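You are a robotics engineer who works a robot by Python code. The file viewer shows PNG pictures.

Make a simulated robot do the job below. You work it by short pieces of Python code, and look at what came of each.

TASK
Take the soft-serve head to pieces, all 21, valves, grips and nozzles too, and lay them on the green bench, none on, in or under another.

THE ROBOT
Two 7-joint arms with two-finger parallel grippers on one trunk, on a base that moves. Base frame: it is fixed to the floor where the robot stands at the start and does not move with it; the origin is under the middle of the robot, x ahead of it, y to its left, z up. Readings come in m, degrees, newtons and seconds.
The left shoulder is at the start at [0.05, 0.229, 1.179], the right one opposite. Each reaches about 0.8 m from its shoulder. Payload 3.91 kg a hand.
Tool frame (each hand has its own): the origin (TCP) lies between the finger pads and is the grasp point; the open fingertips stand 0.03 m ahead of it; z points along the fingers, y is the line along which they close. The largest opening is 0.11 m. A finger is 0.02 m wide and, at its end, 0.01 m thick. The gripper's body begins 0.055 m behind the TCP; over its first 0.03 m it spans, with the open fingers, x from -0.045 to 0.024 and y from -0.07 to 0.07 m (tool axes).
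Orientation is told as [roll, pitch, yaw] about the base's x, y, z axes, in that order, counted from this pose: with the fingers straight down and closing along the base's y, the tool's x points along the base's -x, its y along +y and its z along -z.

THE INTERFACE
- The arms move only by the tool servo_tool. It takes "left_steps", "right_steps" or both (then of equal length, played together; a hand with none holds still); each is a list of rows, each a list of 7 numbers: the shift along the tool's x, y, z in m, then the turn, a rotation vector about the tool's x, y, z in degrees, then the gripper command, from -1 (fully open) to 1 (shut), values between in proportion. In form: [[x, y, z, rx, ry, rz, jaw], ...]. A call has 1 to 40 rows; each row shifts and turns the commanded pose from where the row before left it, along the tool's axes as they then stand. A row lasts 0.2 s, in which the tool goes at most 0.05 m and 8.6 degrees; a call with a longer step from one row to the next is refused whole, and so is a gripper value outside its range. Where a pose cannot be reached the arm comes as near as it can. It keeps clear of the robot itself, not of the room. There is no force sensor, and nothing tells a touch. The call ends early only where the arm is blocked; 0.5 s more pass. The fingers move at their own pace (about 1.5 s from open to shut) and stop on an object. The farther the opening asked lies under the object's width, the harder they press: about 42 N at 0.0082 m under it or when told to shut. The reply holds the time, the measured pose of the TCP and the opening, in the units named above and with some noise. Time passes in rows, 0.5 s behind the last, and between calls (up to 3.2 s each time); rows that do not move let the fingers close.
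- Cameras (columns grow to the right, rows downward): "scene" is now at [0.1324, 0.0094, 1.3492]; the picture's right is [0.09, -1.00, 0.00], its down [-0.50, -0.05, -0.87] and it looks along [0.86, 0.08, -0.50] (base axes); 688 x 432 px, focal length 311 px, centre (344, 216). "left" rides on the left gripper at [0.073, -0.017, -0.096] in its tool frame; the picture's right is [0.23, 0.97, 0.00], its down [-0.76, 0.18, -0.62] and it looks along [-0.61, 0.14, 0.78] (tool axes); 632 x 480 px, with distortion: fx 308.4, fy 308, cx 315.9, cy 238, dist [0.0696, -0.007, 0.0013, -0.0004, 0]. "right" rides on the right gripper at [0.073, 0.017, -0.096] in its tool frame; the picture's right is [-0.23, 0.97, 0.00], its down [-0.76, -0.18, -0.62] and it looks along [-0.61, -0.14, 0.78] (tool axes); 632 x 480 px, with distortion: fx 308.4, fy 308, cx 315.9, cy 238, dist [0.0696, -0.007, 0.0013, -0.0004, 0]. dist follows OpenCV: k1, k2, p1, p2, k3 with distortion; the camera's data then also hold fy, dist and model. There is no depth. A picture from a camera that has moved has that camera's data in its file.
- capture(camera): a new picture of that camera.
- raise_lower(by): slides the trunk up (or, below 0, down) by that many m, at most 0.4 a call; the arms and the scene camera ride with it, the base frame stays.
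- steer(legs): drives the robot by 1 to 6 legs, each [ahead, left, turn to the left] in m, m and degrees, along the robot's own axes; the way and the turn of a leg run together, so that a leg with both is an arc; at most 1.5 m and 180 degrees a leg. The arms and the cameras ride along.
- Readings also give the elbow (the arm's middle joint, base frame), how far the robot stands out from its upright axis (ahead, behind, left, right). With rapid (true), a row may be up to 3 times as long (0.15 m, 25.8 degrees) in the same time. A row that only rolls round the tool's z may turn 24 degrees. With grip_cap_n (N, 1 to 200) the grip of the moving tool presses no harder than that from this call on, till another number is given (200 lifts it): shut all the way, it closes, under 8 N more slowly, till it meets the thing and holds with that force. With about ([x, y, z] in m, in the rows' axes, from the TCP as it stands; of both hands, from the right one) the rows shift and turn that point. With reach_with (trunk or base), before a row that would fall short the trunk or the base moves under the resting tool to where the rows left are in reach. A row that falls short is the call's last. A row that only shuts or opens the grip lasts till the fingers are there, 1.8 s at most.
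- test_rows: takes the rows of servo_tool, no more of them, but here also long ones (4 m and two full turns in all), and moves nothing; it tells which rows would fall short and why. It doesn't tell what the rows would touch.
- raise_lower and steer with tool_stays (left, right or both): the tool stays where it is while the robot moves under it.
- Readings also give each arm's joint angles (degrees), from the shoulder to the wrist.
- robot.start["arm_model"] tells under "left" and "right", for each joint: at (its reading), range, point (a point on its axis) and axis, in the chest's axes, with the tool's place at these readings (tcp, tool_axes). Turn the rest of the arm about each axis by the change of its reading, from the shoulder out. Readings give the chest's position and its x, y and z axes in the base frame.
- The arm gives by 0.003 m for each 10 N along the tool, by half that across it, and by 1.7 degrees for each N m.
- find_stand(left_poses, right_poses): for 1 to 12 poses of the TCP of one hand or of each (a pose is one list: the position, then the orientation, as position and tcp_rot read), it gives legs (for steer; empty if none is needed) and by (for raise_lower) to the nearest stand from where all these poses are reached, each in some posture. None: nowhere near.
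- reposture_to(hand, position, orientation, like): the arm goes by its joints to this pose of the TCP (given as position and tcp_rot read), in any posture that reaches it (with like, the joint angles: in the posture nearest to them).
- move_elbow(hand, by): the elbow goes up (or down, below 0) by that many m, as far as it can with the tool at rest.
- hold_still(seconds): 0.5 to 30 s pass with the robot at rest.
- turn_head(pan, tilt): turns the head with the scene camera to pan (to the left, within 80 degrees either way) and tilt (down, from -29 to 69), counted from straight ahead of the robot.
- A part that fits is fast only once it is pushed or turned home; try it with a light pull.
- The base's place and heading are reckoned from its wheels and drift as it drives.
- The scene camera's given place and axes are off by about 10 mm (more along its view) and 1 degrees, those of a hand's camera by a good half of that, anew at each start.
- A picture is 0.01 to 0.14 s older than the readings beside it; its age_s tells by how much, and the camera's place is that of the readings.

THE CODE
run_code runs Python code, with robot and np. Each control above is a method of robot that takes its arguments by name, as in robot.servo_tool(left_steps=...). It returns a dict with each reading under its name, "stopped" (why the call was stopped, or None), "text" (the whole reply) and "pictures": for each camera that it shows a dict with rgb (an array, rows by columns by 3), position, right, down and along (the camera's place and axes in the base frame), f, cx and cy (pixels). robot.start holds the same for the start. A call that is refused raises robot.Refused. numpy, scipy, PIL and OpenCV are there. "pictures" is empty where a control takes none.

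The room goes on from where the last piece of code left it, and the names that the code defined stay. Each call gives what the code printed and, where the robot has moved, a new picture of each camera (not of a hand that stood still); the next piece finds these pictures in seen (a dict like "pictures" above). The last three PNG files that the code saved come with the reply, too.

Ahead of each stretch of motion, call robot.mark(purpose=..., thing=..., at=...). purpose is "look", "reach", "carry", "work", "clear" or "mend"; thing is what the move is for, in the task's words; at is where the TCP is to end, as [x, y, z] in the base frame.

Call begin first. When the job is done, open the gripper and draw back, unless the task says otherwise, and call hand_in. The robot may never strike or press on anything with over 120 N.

Request:
begin()

```text
The code runs in /workdir/runs/start0.
t: 0.0
left_position: [0.3875, 0.1506, 1.3799]
left_tcp_rot: [0.1, 0.0, 0.0]
left_width: 0.1099
left_joint angles: [150.1, 24.2, -109.5, 70.3, -40.6, 115.2, -132.2]
left_elbow: [0.2017, 0.3405, 1.4259]
right_position: [0.3301, -0.1238, 1.4248]
right_tcp_rot: [0.1, 0.0, -0.1]
right_width: 0.1102
right_joint angles: [166.3, 16.2, -125.5, 68.1, -22.7, 115.2, -136.6]
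right_elbow: [0.1334, -0.3012, 1.4702]
trunk travel left (down, up): [-0.399, 0.104]
robot x, y, heading: [0.0001, 0.003, 0.2]
stands out: [0.436, 0.295, 0.411, 0.375]
chest position: [-0.0008, -0.0003, 1.1792]
chest axes: [[1.0, 0.0, 0.0], [0.0, 1.0, 0.0], [0.0, 0.0, 1.0]]
head pan, tilt: [5.2, 30.0]
at 0 s; pictures: scene, right, left
```

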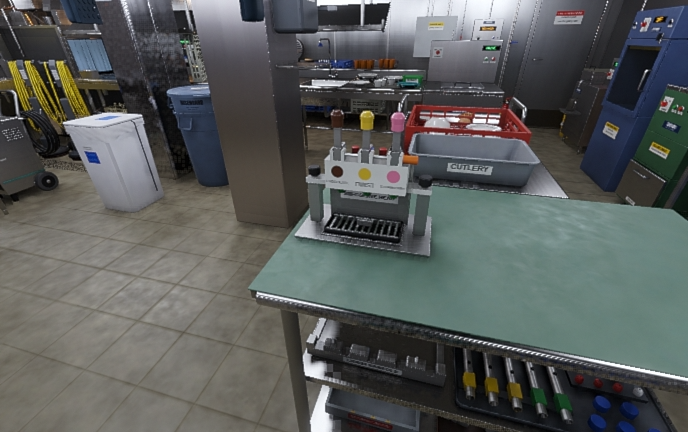

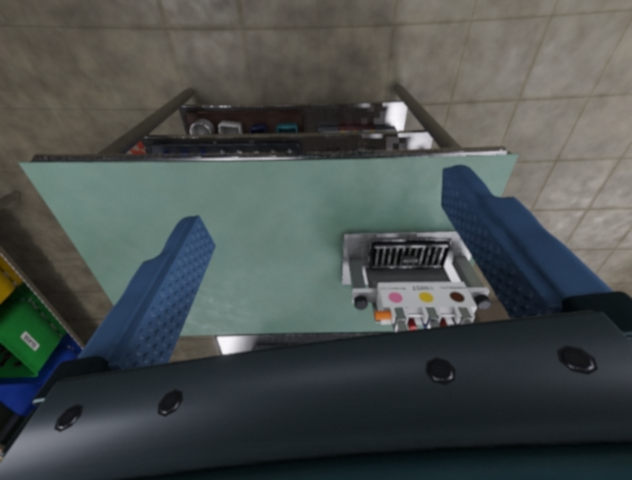

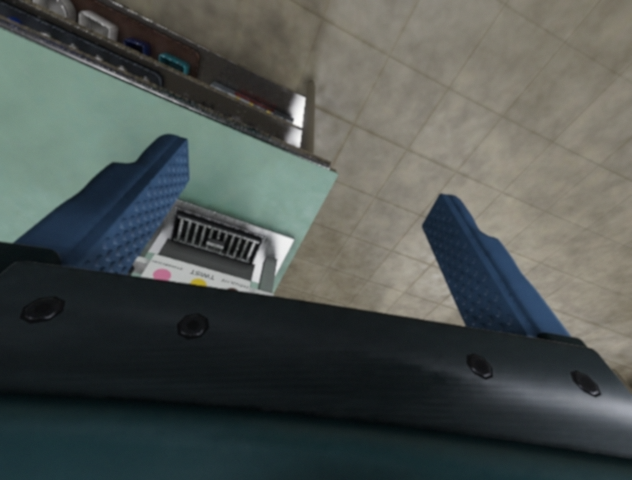

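```python
import numpy as np, cv2, json
from PIL import Image
print(robot.start.keys())
print(robot.start['arm_model'])
for k,v in robot.start['pictures'].items():
    print(k,{a:b for a,b in v.items() if a!='rgb'})
im=robot.start['pictures']['scene']['rgb']
Image.fromarray(im[90:270,280:460]).resize((1080,1080),Image.BICUBIC).save('a.png')
im=robot.start['pictures']['right']['rgb']
Image.fromarray(im[210:350,330:510]).resize((1080,840),Image.BICUBIC).save('b.png')
print(robot.start['text'])
```

```text
dict_keys(['stopped', 'text', 't', 'left_position', 'left_tcp_rot', 'left_width', 'left_joint angles', 'left_elbow', 'right_position', 'right_tcp_rot', 'right_width', 'right_joint angles', 'right_elbow', 'trunk travel left (down, up)', 'robot x, y, heading', 'stands out', 'chest position', 'chest axes', 'head pan, tilt', 'pictures', 'arm_model'])
{'left': {'at': [150.12, 24.23, -109.53, 70.31, -40.56, 115.16, -132.16], 'range': [[-66.0, 170.0], [-23.0, 147.0], [-147.0, 147.0], [2.0, 144.0], [-164.0, 164.0], [-115.0, 115.0], [-172.0, 172.0]], 'point': [[0.05, 0.1646, 0.0], [0.05, 0.229, 0.0], [0.0923, 0.2672, 0.0735], [0.2005, 0.339, 0.2485], [0.2641, 0.2882, 0.3031], [0.388, 0.1513, 0.3898], [0.388, 0.1513, 0.3348]], 'axis': [[0.0, -1.0, 0.0], [-0.8671, 0.0, 0.4982], [-0.4543, -0.4104, -0.7907], [0.7488, 0.3049, -0.5885], [-0.6075, 0.6709, -0.4253], [0.7413, 0.6712, 0.0], [-0.0001, 0.0001, 1.0]], 'slides': [False, False, False, False, False, False, False], 'tcp': [0.3881, 0.1513, 0.1998], 'tool_axes': [[-1.0, 0.0, -0.0001], [0.0, 1.0, -0.0001], [0.0001, -0.0001, -1.0]]}, 'right': {'at': [166.31, 16.24, -125.51, 68.07, -22.68, 115.16, -136.56], 'range': [[-66.0, 170.0], [-23.0, 147.0], [-147.0, 147.0], [2.0, 144.0], [-164.0, 164.0], [-115.0, 115.0], [-172.0, 172.0]], 'point':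 [[0.05, -0.1646, 0.0], [0.05, -0.229, 0.0], [0.0711, -0.255, 0.0868], [0.1328, -0.3001, 0.2909], [0.1956, -0.2516, 0.3484], [0.3299, -0.125, 0.4354], [0.3299, -0.1249, 0.3804]], 'axis': [[0.0, -1.0, 0.0], [0.9716, 0.0, -0.2366], [0.2272, -0.2797, 0.9328], [-0.7524, 0.5577, 0.3505], [0.6584, 0.6204, 0.4262], [-0.6864, 0.7272, 0.0017], [-0.0004, 0.0021, -1.0]], 'slides': [False, False, False, False, False, False, False], 'tcp': [0.3298, -0.1246, 0.2454], 'tool_axes': [[-1.0, 0.0016, 0.0004], [0.0016, 1.0, 0.0021], [-0.0004, 0.0021, -1.0]]}}
scene {'position': array([0.1324, 0.0094, 1.3492]), 'right': array([ 0.0909, -0.9959,  0.    ]), 'down': array([-0.4982, -0.0455, -0.8658]), 'along': array([ 0.8623,  0.0787, -0.5003]), 'f': 310.7, 'cx': 344.0, 'cy': 216.0, 'age_s': 0.041}
right {'position': array([ 0.2573, -0.1091,  1.5195]), 'right': array([2.275e-01, 9.738e-01, 6.000e-04]), 'down': array([ 0.7611, -0.1782,  0.6237]), 'along': array([ 0.6074, -0.1414, -0.7817]), 'f': 308.4, 'cx': 315.9, 'cy': 238.0, 'fy': 308.0, 'dist': array([ 0.0696, -0.007 ,  0.0013, -0.0004,  0.    ]), 'model': 'radial', 'age_s': 0.019}
left {'position': array([0.3161, 0.135 , 1.4737]), 'right': array([-0.2281,  0.9736,  0.001 ]), 'down': array([0.7621, 0.1778, 0.6225]), 'along': array([ 0.6059,  0.1428, -0.7826]), 'f': 308.4, 'cx': 315.9, 'cy': 238.0, 'fy': 308.0, 'dist': array([ 0.0696, -0.007 ,  0.0013, -0.0004,  0.    ]), 'model': 'radial', 'age_s': 0.015}
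t: 0.0
left_position: [0.3875, 0.1506, 1.3799]
left_tcp_rot: [0.1, 0.0, 0.0]
left_width: 0.1099
left_joint angles: [150.1, 24.2, -109.5, 70.3, -40.6, 115.2, -132.2]
left_elbow: [0.2017, 0.3405, 1.4259]
right_position: [0.3301, -0.1238, 1.4248]
right_tcp_rot: [0.1, 0.0, -0.1]
right_width: 0.1102
right_joint angles: [166.3, 16.2, -125.5, 68.1, -22.7, 115.2, -136.6]
right_elbow: [0.1334, -0.3012, 1.4702]
trunk travel left (down, up): [-0.399, 0.104]
robot x, y, heading: [0.0001, 0.003, 0.2]
stands out: [0.436, 0.295, 0.411, 0.375]
chest position: [-0.0008, -0.0003, 1.1792]
chest axes: [[1.0, 0.0, 0.0], [0.0, 1.0, 0.0], [0.0, 0.0, 1.0]]
head pan, tilt: [5.2, 30.0]
at 0 s; pictures: a.png, b.png
```

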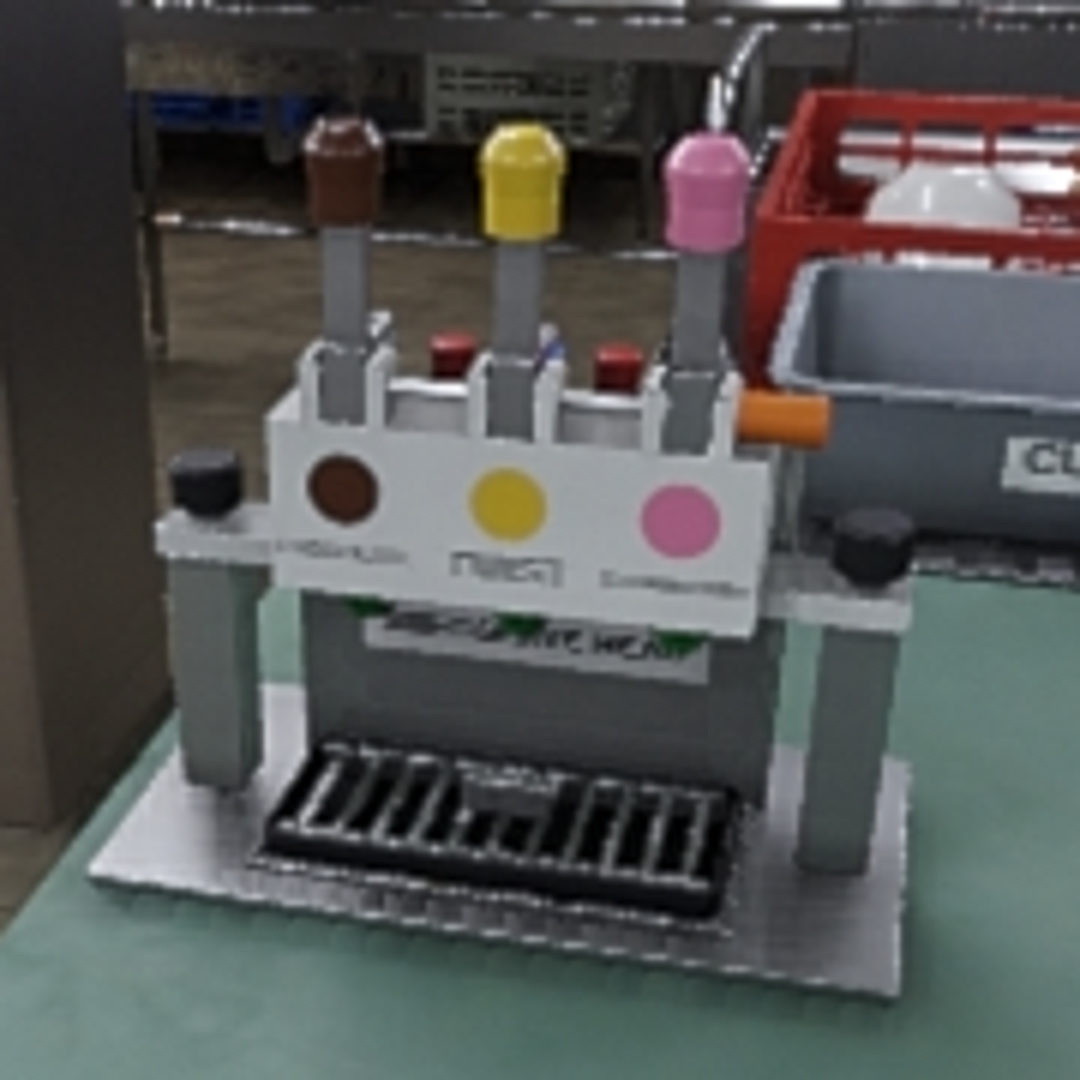

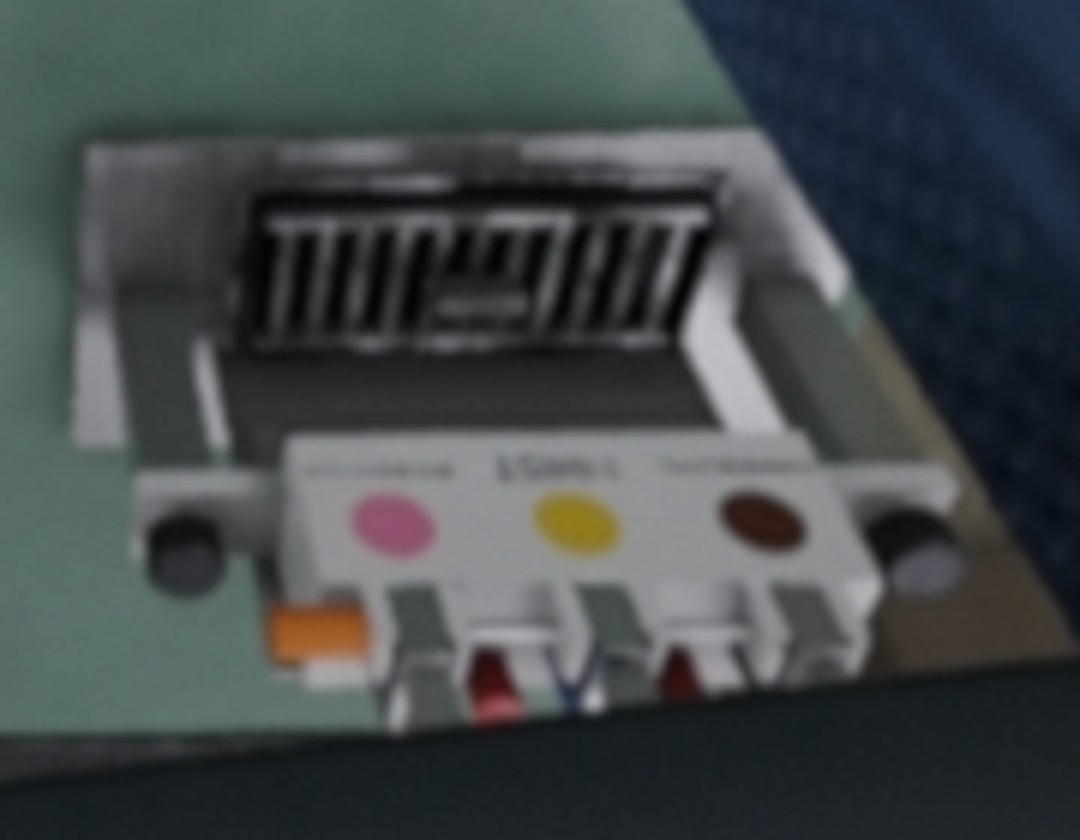

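```python
from scipy.spatial.transform import Rotation as Rot
from scipy.optimize import least_squares
np.set_printoptions(precision=4,suppress=True,linewidth=150)
def Kd(c):
    K=np.array([[c['f'],0,c['cx']],[0,c.get('fy',c['f']),c['cy']],[0,0,1.]])
    d=np.array(c.get('dist',np.zeros(5)),float)
    return K,d
def Rc(c): return np.stack([c['right'],c['down'],c['along']],1)
def ray(c,u,v):
    K,d=Kd(c)
    p=cv2.undistortPoints(np.array([[[u,v]]],float),K,d)[0,0]
    r=Rc(c)@np.array([p[0],p[1],1.]); return np.array(c['position'],float),r/np.linalg.norm(r)
def proj(c,P):
    P=np.atleast_2d(np.array(P,float)); K,d=Kd(c)
    q=(P-c['position'])@Rc(c)
    return cv2.projectPoints(q.reshape(-1,1,3),np.zeros(3),np.zeros(3),K,d)[0].reshape(-1,2)
def tri(*obs):
    A=np.zeros((3,3));b=np.zeros(3)
    for c,u,v in obs:
        o,r=ray(c,u,v);M=np.eye(3)-np.outer(r,r);A+=M;b+=M@o
    P=np.linalg.solve(A,b)
    return P,[np.round(proj(c,P)[0]-[u,v],1) for c,u,v in obs]
def onz(c,u,v,z):
    o,r=ray(c,u,v);return o+r*(z-o[2])/r[2]
def crop(c,x0,y0,x1,y1,s,name,grid=True):
    im=c['rgb'] if isinstance(c,dict) else c
    a=cv2.resize(np.ascontiguousarray(im[y0:y1,x0:x1]),None,fx=s,fy=s,interpolation=cv2.INTER_CUBIC)
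    if grid:
        st=10 if s>=5 else 20
        for x in range((x0//st+1)*st,x1,st):
            X=int((x-x0+.5)*s);cv2.line(a,(X,0),(X,8),(255,255,0),1);cv2.putText(a,str(x),(X-12,20),0,.38,(255,255,0),1)
        for y in range((y0//st+1)*st,y1,st):
            Y=int((y-y0+.5)*s);cv2.line(a,(0,Y),(8,Y),(255,255,0),1);cv2.putText(a,str(y),(10,Y+4),0,.38,(255,255,0),1)
    Image.fromarray(a).save(name)
S0=robot.start['pictures'];s,r,l=S0['scene'],S0['right'],S0['left']
print('corner',tri((s,250,287),(r,517,155),(l,337,171)))
print('pink dot',tri((s,393,176.5),(r,395,297),(l,162,275)))
print('yellow dot',tri((s,364,173.5),(r,426,297)))
print('brown dot',tri((s,336.7,171),(r,457,296.5)))
print('nutR',tri((s,425.5,178),(r,360.5,303)))
print('nutL',tri((s,314,167),(r,484,303)))
print('plate FR',tri((s,429.5,255.5),(r,344,234)))
print('plate FL',tri((s,294.5,235.5),(l,294,239)))
print('orange end',tri((s,418,160),(r,375,315.5)))
for p in [(250,287),(688,378),(672,209),(440,187)]: print(onz(s,*p,0.85))
ims=[robot.capture(camera='scene')['pictures']['scene']['rgb'].astype(float) for i in range(6)]
print([np.abs(i-ims[0]).mean() for i in ims])
```

```text
corner (array([0.6021, 0.242 , 0.895 ]), [array([3.7, 0. ]), array([ 5.2, -9.9]), array([-2.6,  7.7])])
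pink dot (array([ 0.7959, -0.0502,  1.0686]), [array([3.5, 2.2]), array([ 4. , -4.3]), array([-3. ,  6.6])])
yellow dot (array([0.8467, 0.0178, 1.0539]), [array([3. , 1.6]), array([3.9, 1.1])])
brown dot (array([0.8639, 0.0867, 1.0506]), [array([3.2, 1.7]), array([4.5, 1.1])])
nutR (array([ 0.8372, -0.1299,  1.0522]), [array([3. , 1.5]), array([3.3, 1. ])])
nutL (array([0.9169, 0.1539, 1.0382]), [array([3.3, 1.8]), array([5. , 1.2])])
plate FR (array([ 0.7563, -0.1465,  0.885 ]), [array([1.4, 0.8]), array([1.3, 0.4])])
plate FL (array([0.7522, 0.1871, 0.9283]), [array([ 0.1, -0.1]), array([ 0.1, -0. ])])
orange end (array([ 0.823 , -0.1035,  1.1021]), [array([2.6, 1.3]), array([3.1, 1. ])])
[0.6479 0.2737 0.85  ]
[ 0.5012 -0.5401  0.85  ]
[ 1.139  -0.9994  0.85  ]
[ 1.2473 -0.2581  0.85  ]
[np.float64(0.0), np.float64(0.7967090152167672), np.float64(0.7986817667958657), np.float64(0.7980884833476888), np.float64(0.7994006603502728), np.float64(0.7975019290123457)]
at 0 s; pictures: none, as the robot has not moved
```

```python
for c in (r,l):
    for p in [(0,0),(160,0),(316,0),(480,0),(631,0)]:
        print(p,onz(c,*p,0.0)[:2],onz(c,*p,0.35)[:2])
def avg(cam,n=6):
    ps=[robot.capture(camera=cam)['pictures'][cam] for i in range(n)]
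    c=dict(ps[-1]);c['rgb']=np.mean([p['rgb'].astype(float) for p in ps],0).round().astype(np.uint8)
    for k in ('position','right','down','along'): c[k]=np.mean([p[k] for p in ps],0)
    return c
s=avg('scene');r=avg('right');l=avg('left')
crop(s,230,90,470,310,5,'a.png');crop(r,320,130,540,340,5,'b.png');crop(l,120,140,350,310,5,'c.png')
for z in (0.88,0.9,0.92):
    print(z,[onz(s,*p,z)[:2] for p in [(250,287),(688,378),(672,209),(440,187),(294.5,235.5),(429.5,255.5)]])
    print(z,[onz(r,*p,z)[:2] for p in [(517,155),(22,162),(344,234)]])
    print(z,[onz(l,*p,z)[:2] for p in [(337,171),(0,27),(294,239)]])
```

```text
(0, 0) [ 0.0692 -1.2652] [ 0.1125 -0.9989]
(160, 0) [ 0.179  -0.6952] [ 0.1971 -0.5602]
(316, 0) [ 0.3043 -0.1185] [ 0.2935 -0.1163]
(480, 0) [0.4549 0.4837] [0.4094 0.3471]
(631, 0) [0.6005 1.0131] [0.5215 0.7546]
(0, 0) [ 0.6476 -0.9501] [ 0.5689 -0.6924]
(160, 0) [ 0.498  -0.4078] [ 0.4548 -0.2789]
(316, 0) [0.3588 0.1473] [0.3486 0.1444]
(480, 0) [0.2306 0.7355] [0.2509 0.5929]
(631, 0) [0.1293 1.2585] [0.1737 0.9917]
0.88 [array([0.6169, 0.2578]), array([ 0.4791, -0.5071]), array([ 1.0785, -0.9388]), array([ 1.1803, -0.242 ]), array([0.8232, 0.2078]), array([ 0.7658, -0.1452])]
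0.88 [array([0.6308, 0.2442]), array([ 0.411 , -0.7829]), array([ 0.7579, -0.1499])]
0.88 [array([0.5911, 0.2454]), array([ 0.4857, -0.3153]), array([0.7911, 0.1915])]
0.9 [array([0.5963, 0.2472]), array([ 0.4643, -0.4851]), array([ 1.0382, -0.8984]), array([ 1.1356, -0.2313]), array([0.7937, 0.1993]), array([ 0.7388, -0.1386])]
0.9 [array([0.6191, 0.2332]), array([ 0.4062, -0.7618]), array([ 0.7423, -0.1486])]
0.9 [array([0.5818, 0.2417]), array([ 0.48  , -0.3001]), array([0.7751, 0.1896])]
0.92 [array([0.5756, 0.2366]), array([ 0.4495, -0.4631]), array([ 0.9979, -0.858 ]), array([ 1.091 , -0.2206]), array([0.7643, 0.1909]), array([ 0.7118, -0.132 ])]
0.92 [array([0.6075, 0.2221]), array([ 0.4014, -0.7408]), array([ 0.7266, -0.1474])]
0.92 [array([0.5726, 0.238 ]), array([ 0.4742, -0.2849]), array([0.7591, 0.1877])]
at 0 s; pictures: a.png, b.png, c.png
```

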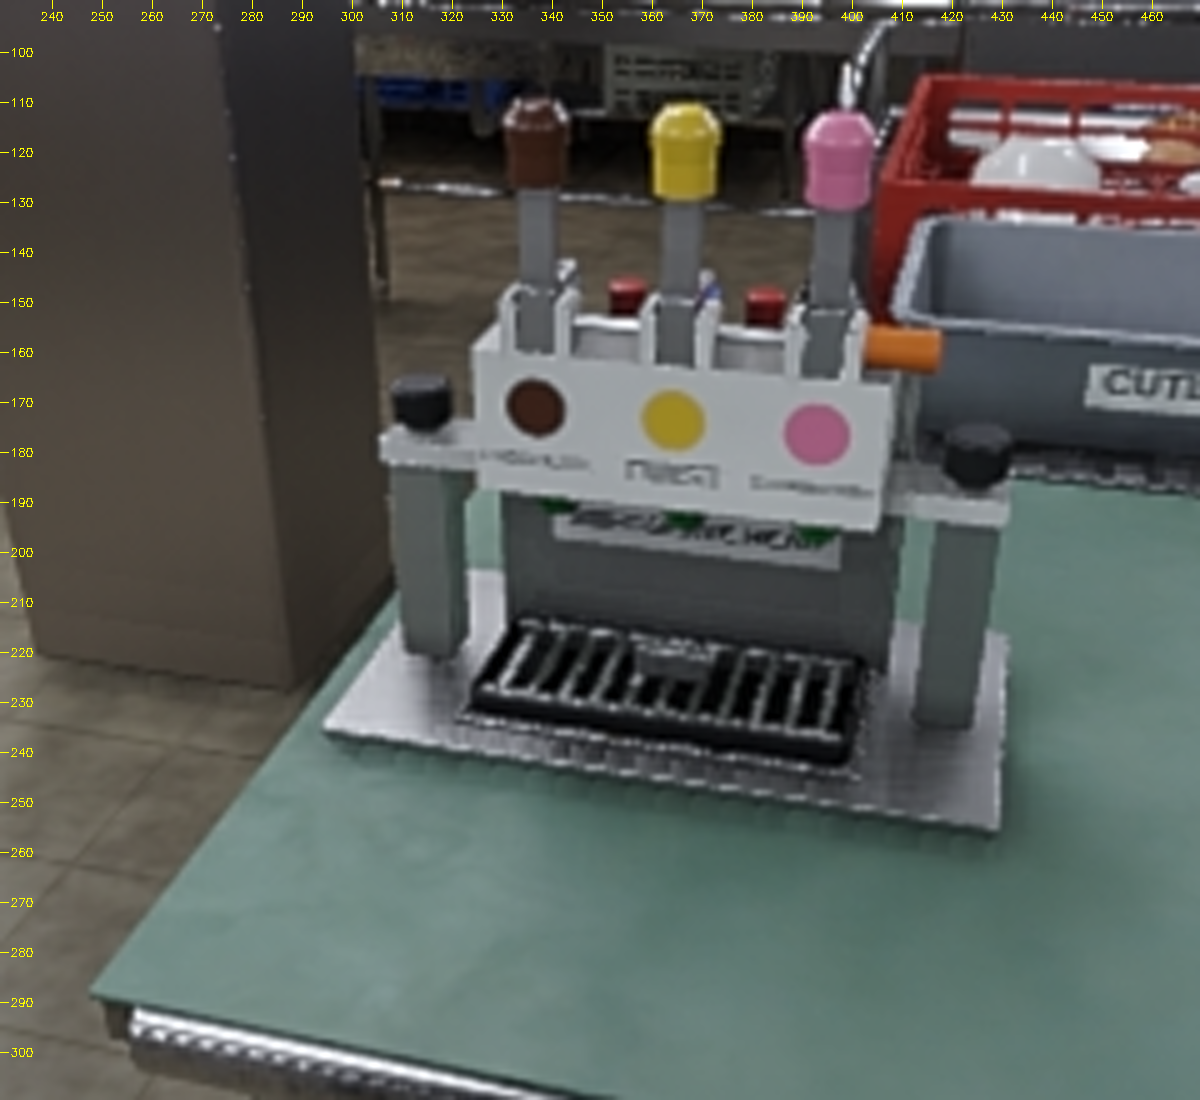

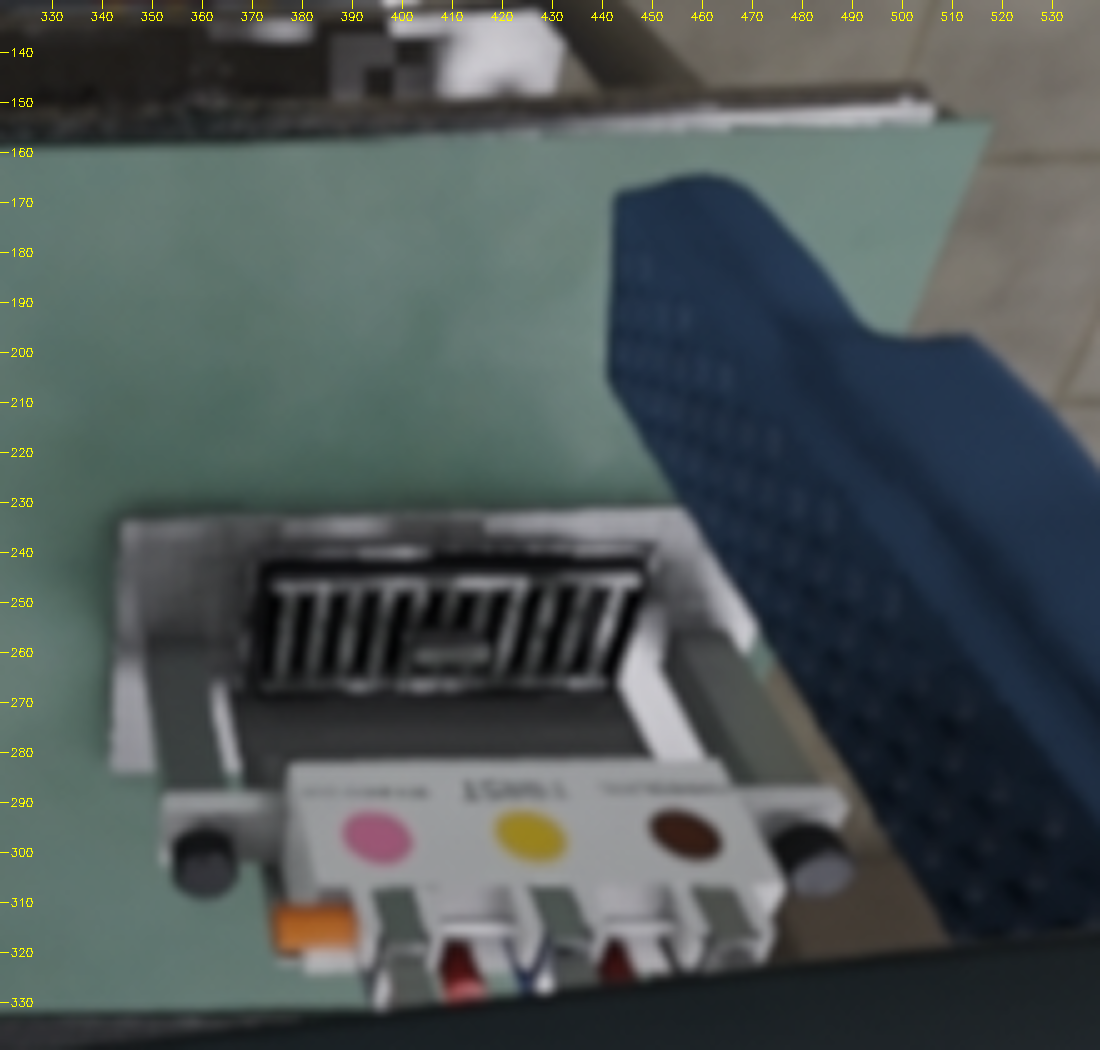

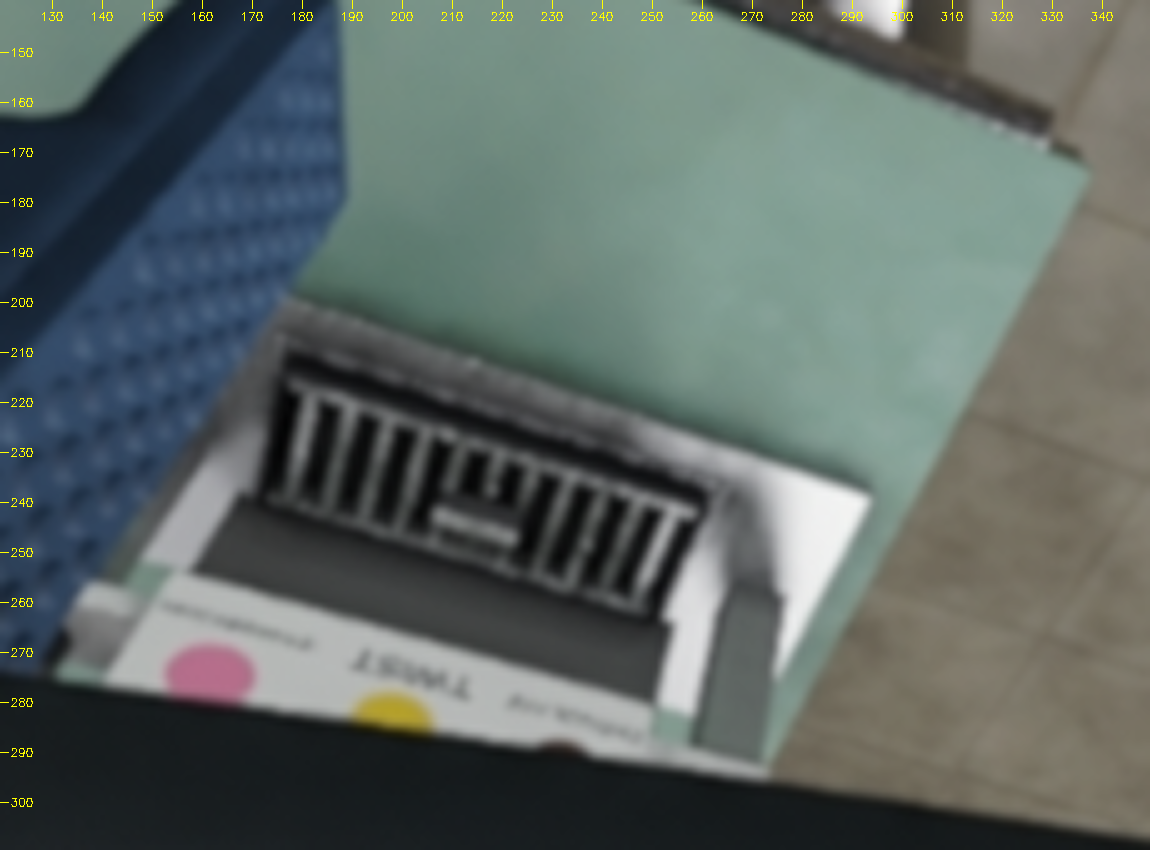

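```python
robot.mark(purpose='look',thing='soft-serve head and green bench',at=[0.33,-0.124,1.425])
o=robot.turn_head(pan=0,tilt=48)
print(o['text']);print({k:v for k,v in o['pictures'].get('scene',{}).items() if k!='rgb'})
s1=avg('scene');crop(s1,0,0,688,432,2,'a.png')
```

```text
t: 1.2
left_position: [0.3875, 0.1505, 1.3799]
left_tcp_rot: [0.1, 0.0, 0.0]
left_width: 0.1099
left_joint angles: [150.1, 24.2, -109.5, 70.3, -40.6, 115.2, -132.2]
left_elbow: [0.2017, 0.3405, 1.4259]
right_position: [0.3301, -0.1238, 1.4248]
right_tcp_rot: [0.1, 0.0, -0.1]
right_width: 0.1102
right_joint angles: [166.3, 16.2, -125.5, 68.1, -22.7, 115.2, -136.6]
right_elbow: [0.1334, -0.3012, 1.4702]
trunk travel left (down, up): [-0.399, 0.104]
robot x, y, heading: [0.0001, 0.003, 0.2]
stands out: [0.436, 0.295, 0.411, 0.375]
chest position: [-0.0008, -0.0003, 1.1792]
chest axes: [[1.0, 0.0, 0.0], [0.0, 1.0, 0.0], [0.0, 0.0, 1.0]]
head pan, tilt: [0.0, 47.9]
{}
at 1 s; pictures: scene, a.png
```

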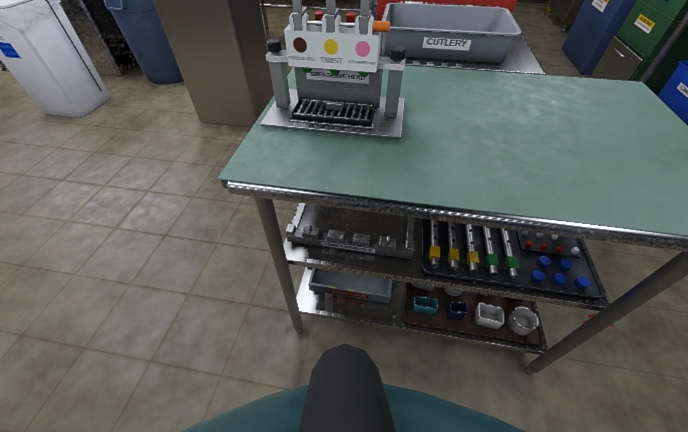

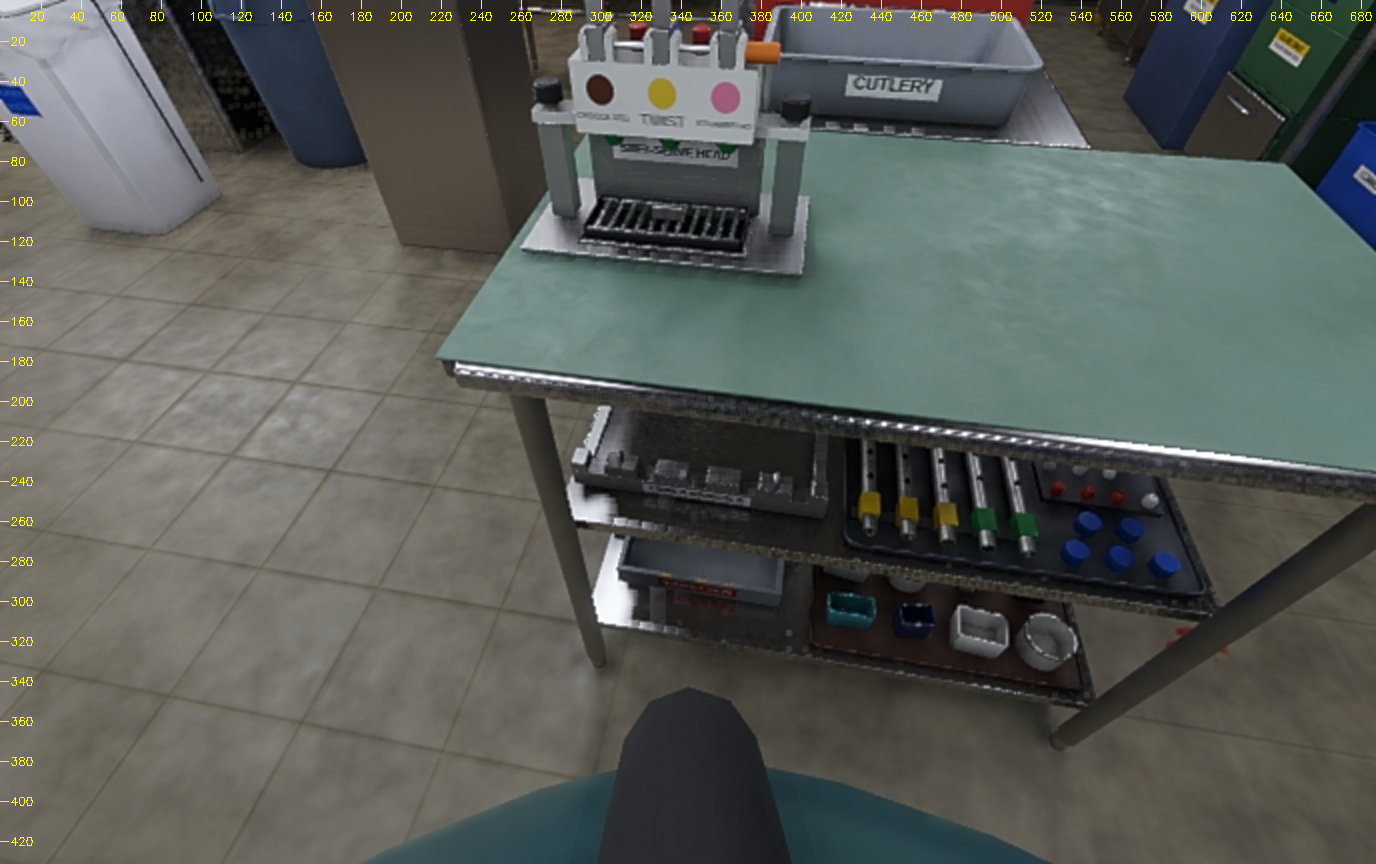

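```python
print({k:v for k,v in s1.items() if k!='rgb'})
a=np.radians(-11);n0=np.array([np.cos(a),np.sin(a),0]);u0=np.array([-np.sin(a),np.cos(a),0])
nu=lambda P:np.array([P@n0,P@u0,P[2]])
for nm,p,z in [('legL',(299,333),0),('legR',(529,374),0),('corner',(219,179),.9),('edgeR',(688,234),.9),('backR',(643,82),.9),('back',(420,66),.9),('plFL',(261,124.5),.905),('plFR',(400.5,136),.905),('plBR',(404.5,98),.905)]:
    P=onz(s1,*p,z);print(nm,P,nu(P))
for z in (0.1,0.15,0.2,0.25): print('low shelf',z,nu(onz(s1,298,312,z)),nu(onz(s1,547,353,z)))
for z in (0.4,0.45,0.5,0.55): print('mid shelf',z,nu(onz(s1,286,261,z)),nu(onz(s1,606,308,z)))
print('legs by right cam',nu(onz(r,193,90,0)),nu(onz(r,396,84,0)))
print('low shelf tri',tri((s1,298,312),(r,404,102)),tri((s1,547,353),(r,185,105)))
print('mid shelf tri',tri((s1,286,261),(r,428,130)),tri((s1,606,308),(r,150,137)))
for nm,P in [('nutR',[0.81,-0.125,1.07]),('nutL',[0.87,0.16,1.07])]:
    o=robot.find_stand(right_poses=[P+[0,0,-11]]);print(nm,'R',o['text'])
    o=robot.find_stand(left_poses=[P+[0,0,-11]]);print(nm,'L',o['text'])
o=robot.find_stand(right_poses=[[0.81,-0.125,1.07,0,0,-11]],left_poses=[[0.87,0.16,1.07,0,0,-11]]);print(o['text'])
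```

```text
{'position': array([0.1184, 0.    , 1.3189]), 'right': array([ 0.0006, -1.    ,  0.    ]), 'down': array([-0.742 , -0.0005, -0.6705]), 'along': array([ 0.6705,  0.0004, -0.742 ]), 'f': 310.7, 'cx': 344.0, 'cy': 216.0, 'age_s': 0.022}
legL [0.6369 0.1924 0.    ] [0.5885 0.3104 0.    ]
legR [ 0.4759 -0.725   0.    ] [ 0.6055 -0.6208  0.    ]
corner [0.5983 0.2548 0.9   ] [0.5387 0.3643 0.9   ]
edgeR [ 0.4554 -0.5938  0.9   ] [ 0.5603 -0.496   0.9   ]
backR [ 1.0352 -0.8897  0.9   ] [ 1.186  -0.6758  0.9   ]
back [ 1.1488 -0.2443  0.9   ] [ 1.1743 -0.0206  0.9   ]
plFL [0.794  0.2035 0.905 ] [0.7406 0.3512 0.905 ]
plFR [ 0.7448 -0.1318  0.905 ] [0.7563 0.0127 0.905 ]
plBR [ 0.9273 -0.1649  0.905 ] [0.9417 0.0151 0.905 ]
low shelf 0.1 [0.636  0.3176 0.1   ] [ 0.659  -0.6535  0.1   ]
low shelf 0.15 [0.6147 0.3055 0.15  ] [ 0.6367 -0.6258  0.15  ]
low shelf 0.2 [0.5933 0.2934 0.2   ] [ 0.6144 -0.5981  0.2   ]
low shelf 0.25 [0.572  0.2813 0.25  ] [ 0.5922 -0.5703  0.25  ]
mid shelf 0.4 [0.6823 0.3412 0.4   ] [ 0.7062 -0.7018  0.4   ]
mid shelf 0.45 [0.6515 0.3239 0.45  ] [ 0.6741 -0.6623  0.45  ]
mid shelf 0.5 [0.6207 0.3066 0.5   ] [ 0.642  -0.6229  0.5   ]
mid shelf 0.55 [0.5899 0.2892 0.55  ] [ 0.6099 -0.5835  0.55  ]
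legs by right cam [ 0.6151 -0.6202  0.    ] [0.6216 0.2863 0.    ]
low shelf tri (array([ 0.796 ,  0.2251, -0.142 ]), [array([0.6, 0.3]), array([0.7, 0.1])]) (array([ 0.4998, -0.7157,  0.1769]), [array([-1.3, -0.9]), array([-1.1, -0.7])])
mid shelf tri (array([0.7452, 0.2034, 0.3813]), [array([1.5, 0.5]), array([1.6, 0.1])]) (array([ 0.506 , -0.7202,  0.5137]), [array([-0.8, -0.4]), array([-0.6, -0.3])])
nutR R legs: [[0.3, 0.0, 0.0]]
by: 0.0
nutR L legs: [[0.3, -0.075, 0.0], [0.0, 0.0, -15.0]]
by: 0.0
nutL R legs: [[0.3, 0.225, 0.0], [0.0, 0.0, 15.0]]
by: 0.0
nutL L legs: [[0.3, 0.0, 0.0], [0.0, 0.0, -15.0]]
by: 0.0
legs: [[0.3, 0.0, 0.0]]
by: 0.1
at 1 s; pictures: scene
```

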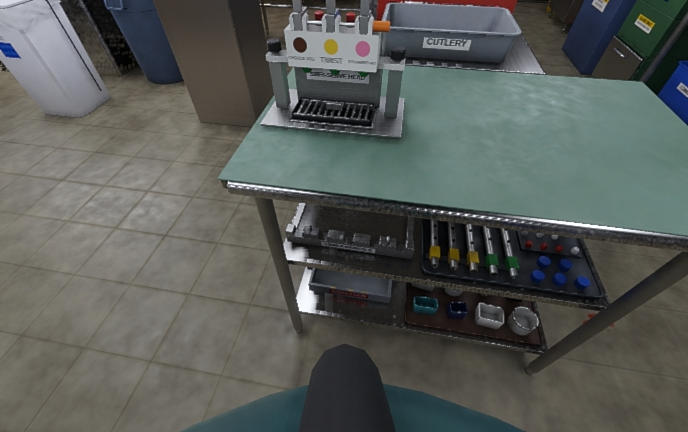

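```python
AM=robot.start['arm_model']
R0=np.diag([-1.,1,-1])
def rpy2R(r): return Rot.from_euler('xyz',r,degrees=True).as_matrix()@R0
def R2rpy(R): return Rot.from_matrix(R@R0.T).as_euler('xyz',degrees=True)
def rodr(a,t):
    K=np.array([[0,-a[2],a[1]],[a[2],0,-a[0]],[-a[1],a[0],0]]);return np.eye(3)+np.sin(t)*K+(1-np.cos(t))*K@K
for h in AM:
    AM[h]['A']=np.array(AM[h]['axis']);AM[h]['A']/=np.linalg.norm(AM[h]['A'],axis=1)[:,None];AM[h]['P']=np.array(AM[h]['point'])
def fk(h,q):
    m=AM[h];R=np.eye(3);t=np.zeros(3);pts=[];axs=[]
    for i in range(7):
        pts.append(R@m['P'][i]+t);axs.append(R@m['A'][i])
        Ri=rodr(m['A'][i],np.radians(q[i]-m['at'][i]));ti=m['P'][i]-Ri@m['P'][i]
        t=R@ti+t;R=R@Ri
    return R@np.array(m['tcp'])+t,R@np.array(m['tool_axes']).T,np.array(pts),np.array(axs)
def ik(h,p,R,q0,it=60,cent=0.0):
    lo,hi=np.array(AM[h]['range']).T;q=np.clip(np.array(q0,float),lo,hi)
    for k in range(it):
        pp,RR,pts,axs=fk(h,q)
        e=np.r_[p-pp,0.3*Rot.from_matrix(R@RR.T).as_rotvec()]
        if np.linalg.norm(e)<2e-4 and (cent==0 or k>25):break
        J=np.r_[np.cross(axs,pp-pts).T,0.3*axs.T]
        w=np.ones(7)
        for rep in range(2):
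            Jw=J*w;Ji=Jw.T@np.linalg.inv(Jw@Jw.T+1e-4*np.eye(6));dq=w*(Ji@e)
            if cent and k<it-8:
                x=(q-(lo+hi)/2)/((hi-lo)/2);g=-cent*x**5*w;dq+=g-w*(Ji@(J@g))
            dq=np.degrees(dq);dq*=min(1,15/max(abs(dq).max(),1e-9))
            bad=((q+dq<lo)|(q+dq>hi))&((q<=lo+1e-6)|(q>=hi-1e-6))
            if not bad.any():break
            w[bad]=0
        q=np.clip(q+dq,lo,hi)
    return q,np.linalg.norm(e)
for h in ('left','right'):
    print(h,'zero',fk(h,np.zeros(7))[:2],fk(h,np.zeros(7))[3])
    for nm,p,rp in [('down',[0.56,0.15,-0.15],[0,0,0]),('down bench',[0.42,0.15,-0.3],[0,0,0]),('45',[0.56,0.1,-0.1],[0,-45,0]),('horiz',[0.56,0.1,-0.2],[0,-90,0])]:
        p=np.array(p)*[1,1 if h=='left' else -1,1]
        q,e=ik(h,p,rpy2R(rp),[30,40,0,80,0,0,0],cent=.3);print(nm,q.round(0),round(e,4),fk(h,q)[2][3])
        q,e=ik(h,p,rpy2R(rp),AM[h]['at'],cent=.3);print('   from start',q.round(0),round(e,4),fk(h,q)[2][3])
```

```text
left zero (array([ 0.0501,  0.2291, -0.7999]), array([[-1.,  0.,  0.],
       [ 0.,  1., -0.],
       [-0., -0., -1.]])) [[ 0.     -1.      0.    ]
 [ 1.      0.      0.    ]
 [-0.      0.      1.    ]
 [-0.0001 -1.      0.    ]
 [-0.      0.0001  1.    ]
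 [-0.0001 -1.      0.    ]
 [-0.      0.      1.    ]]
down [ 91.  26. -84.  72.  89. -96.  46.] 0.0001 [0.3366 0.3486 0.0075]
   from start [ 100.   26.  -99.   72.  -80.   88. -135.] 0.0001 [0.3334 0.3475 0.0465]
down bench [ 62.  40. -75. 107.  68. -92.  64.] 0.0001 [ 0.2729  0.4122 -0.1151]
   from start [  84.   40. -103.  107. -100.   75. -111.] 0.0 [ 0.2984  0.4131 -0.0304]
45 [  53.   11.  -35.  106.   14. -105.   39.] 0.0001 [ 0.3028  0.2795 -0.1733]
   from start [ 108.   32. -105.  106. -122.   70.  -97.] 0.0 [0.3128 0.3752 0.078 ]
horiz [ 10.   2. -26. 106. -47. -36.  47.] 0.0001 [ 0.1207  0.2331 -0.3025]
   from start [ 108.    0. -147.  106. -164.   91.  -32.] 0.0435 [0.3506 0.2206 0.078 ]
right zero (array([ 0.0499, -0.2289, -0.8   ]), array([[-1.    , -0.0002, -0.0001],
       [-0.0002,  1.    , -0.0002],
       [ 0.0001, -0.0002, -1.    ]])) [[ 0.     -1.      0.    ]
 [-1.      0.     -0.0001]
 [ 0.     -0.     -1.    ]
 [ 0.0001 -1.      0.    ]
 [-0.0001 -0.     -1.    ]
 [ 0.0002 -1.      0.0001]
 [-0.0001 -0.0002 -1.    ]]
down [ 91.  26. -84.  72.  89. -96.  45.] 0.0001 [ 0.3366 -0.3486  0.0076]
   from start [ 100.   26. -100.   72.  -79.   88. -135.] 0.0001 [ 0.3332 -0.3472  0.0483]
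down bench [ 62.  40. -75. 107.  68. -92.  64.] 0.0001 [ 0.273  -0.4123 -0.1151]
   from start [  86.   40. -105.  107.  -99.   74. -111.] 0.0 [ 0.3002 -0.4118 -0.0234]
45 [  53.   12.  -35.  106.   14. -105.   38.] 0.0001 [ 0.3029 -0.2795 -0.1734]
   from start [ 109.   31. -107.  106. -121.   69.  -96.] 0.0 [ 0.3114 -0.3733  0.0859]
horiz [ 10.   2. -26. 106. -46. -36.  47.] 0.0001 [ 0.1206 -0.233  -0.3025]
   from start [ 108.    0. -147.  106. -164.   91.  -32.] 0.0435 [ 0.3506 -0.2207  0.0782]
at 1 s; pictures: none, as the robot has not moved
```

```python
V={'s0':s,'r0':r,'l0':l,'s1':s1}
robot.mark(purpose='reach',thing='soft-serve head',at=[0.58,-0.085,1.49])
o=robot.steer(legs=[[0.268,0.120,-10.7]]);print(o['text'])
V['s2']=avg('scene');V['r2']=avg('right');V['l2']=avg('left')
if not o['stopped']:
    o=robot.raise_lower(by=0.06);print(o['text'])
    V['s3']=avg('scene');V['r3']=avg('right');V['l3']=avg('left')
crop(V['s2'],220,20,480,290,4,'a.png');crop(V['s3'],220,40,480,300,4,'b.png')
```

```text
t: 3.6
left_position: [0.693, 0.1674, 1.3771]
left_tcp_rot: [-0.1, -0.1, -11.2]
left_width: 0.1099
left_joint angles: [150.1, 24.2, -109.5, 70.3, -40.6, 115.2, -132.2]
left_elbow: [0.5467, 0.388, 1.429]
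right_position: [0.5819, -0.0936, 1.4245]
right_tcp_rot: [0.1, 0.0, -11.3]
right_width: 0.1102
right_joint angles: [166.3, 16.2, -125.5, 68.1, -22.7, 115.2, -136.6]
right_elbow: [0.3527, -0.227, 1.4703]
trunk travel left (down, up): [-0.399, 0.104]
robot x, y, heading: [0.2825, 0.0937, -11.2]
stands out: [0.437, 0.295, 0.411, 0.375]
chest position: [0.2819, 0.0929, 1.1791]
chest axes: [[0.981, -0.1941, -0.0004], [0.1941, 0.981, 0.0], [0.0004, 0.0, 1.0]]
head pan, tilt: [0.0, 47.9]
t: 4.9
left_position: [0.692, 0.1659, 1.4369]
left_tcp_rot: [-0.1, -0.1, -11.2]
left_width: 0.1099
left_joint angles: [150.1, 24.2, -109.5, 70.4, -40.5, 115.1, -132.1]
left_elbow: [0.5448, 0.3862, 1.4845]
right_position: [0.582, -0.0932, 1.4841]
right_tcp_rot: [0.1, 0.0, -11.3]
right_width: 0.1102
right_joint angles: [166.4, 16.3, -125.7, 68.3, -22.6, 115.0, -136.6]
right_elbow: [0.354, -0.2261, 1.5293]
trunk travel left (down, up): [-0.459, 0.044]
robot x, y, heading: [0.2829, 0.0938, -11.2]
stands out: [0.437, 0.295, 0.411, 0.375]
chest position: [0.2829, 0.0927, 1.2395]
chest axes: [[0.981, -0.1942, -0.0002], [0.1942, 0.981, 0.0], [0.0002, 0.0, 1.0]]
head pan, tilt: [0.0, 47.9]
at 5 s; pictures: scene, right, left, a.png, b.png
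```

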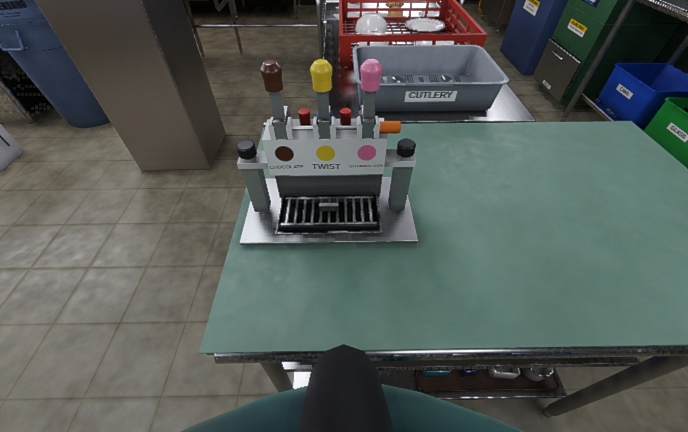

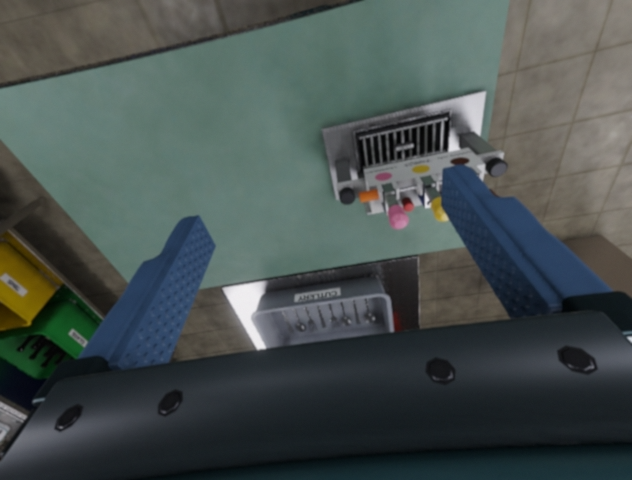

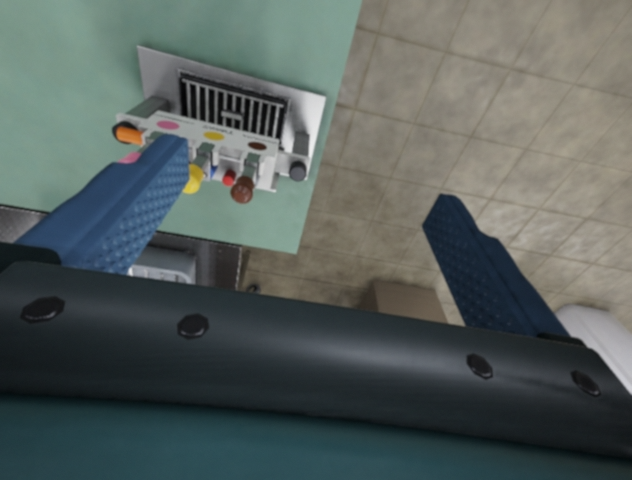

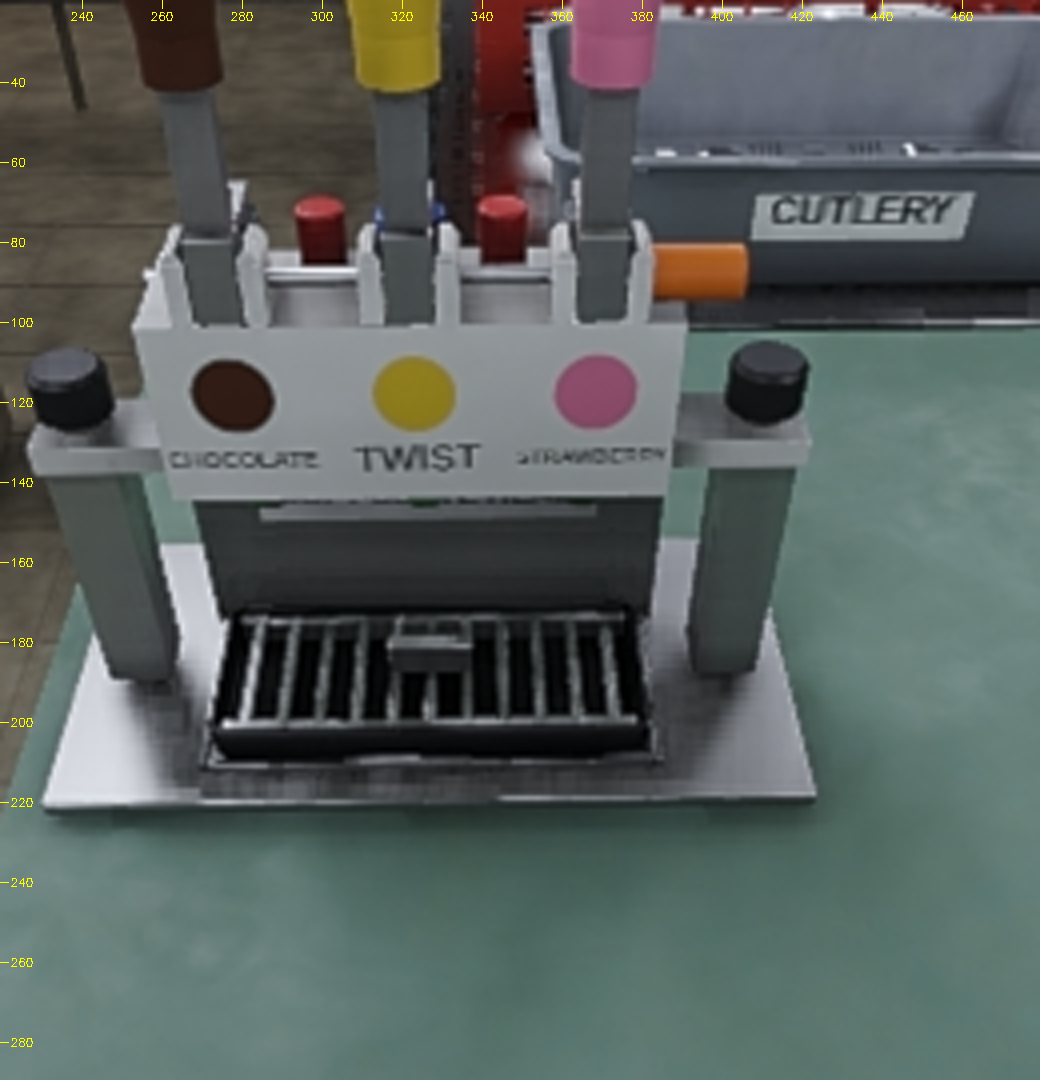

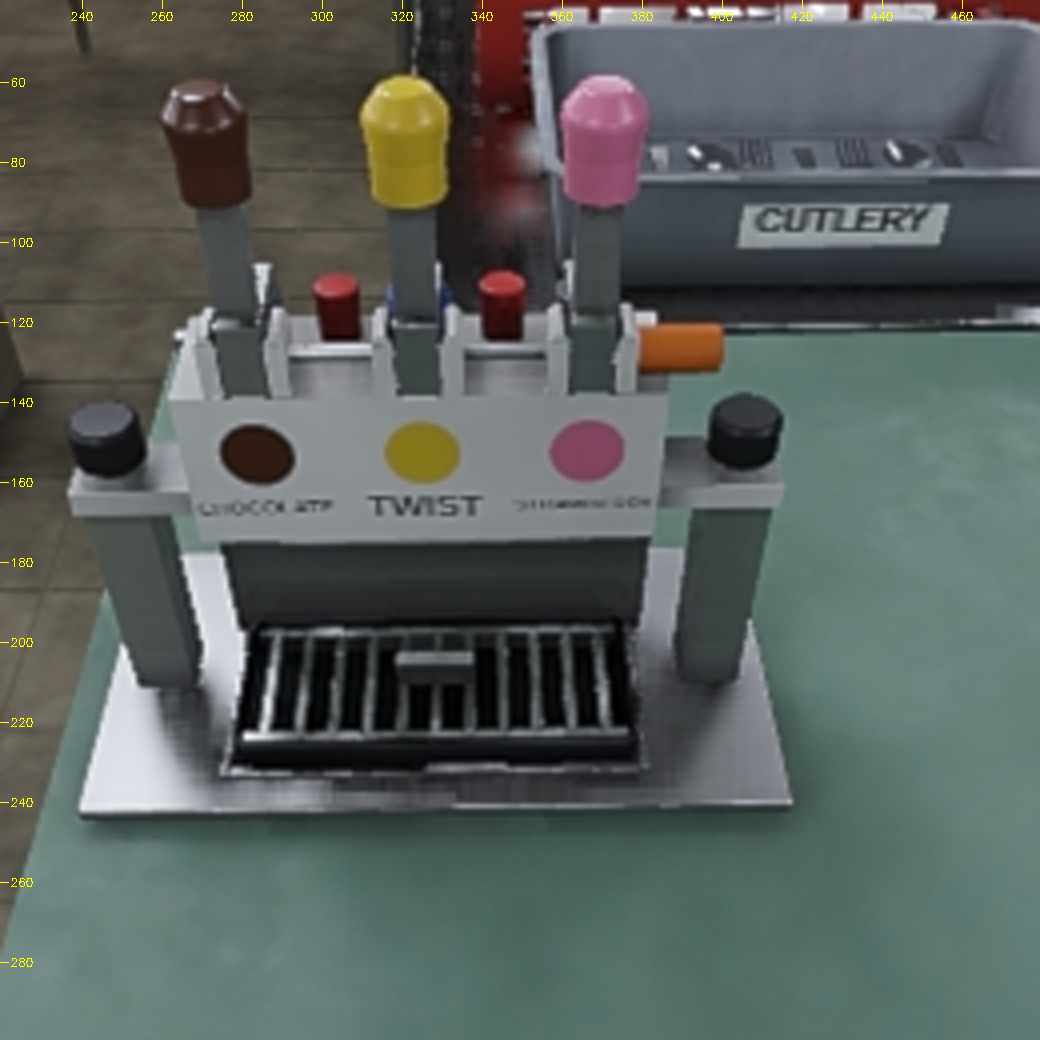

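```python
crop(V['r2'],310,80,540,260,5,'a.png');crop(V['l2'],80,35,340,215,5,'b.png');crop(V['l3'],100,35,340,215,5,'c.png')
```

```text
at 5 s; pictures: a.png, b.png, c.png
```

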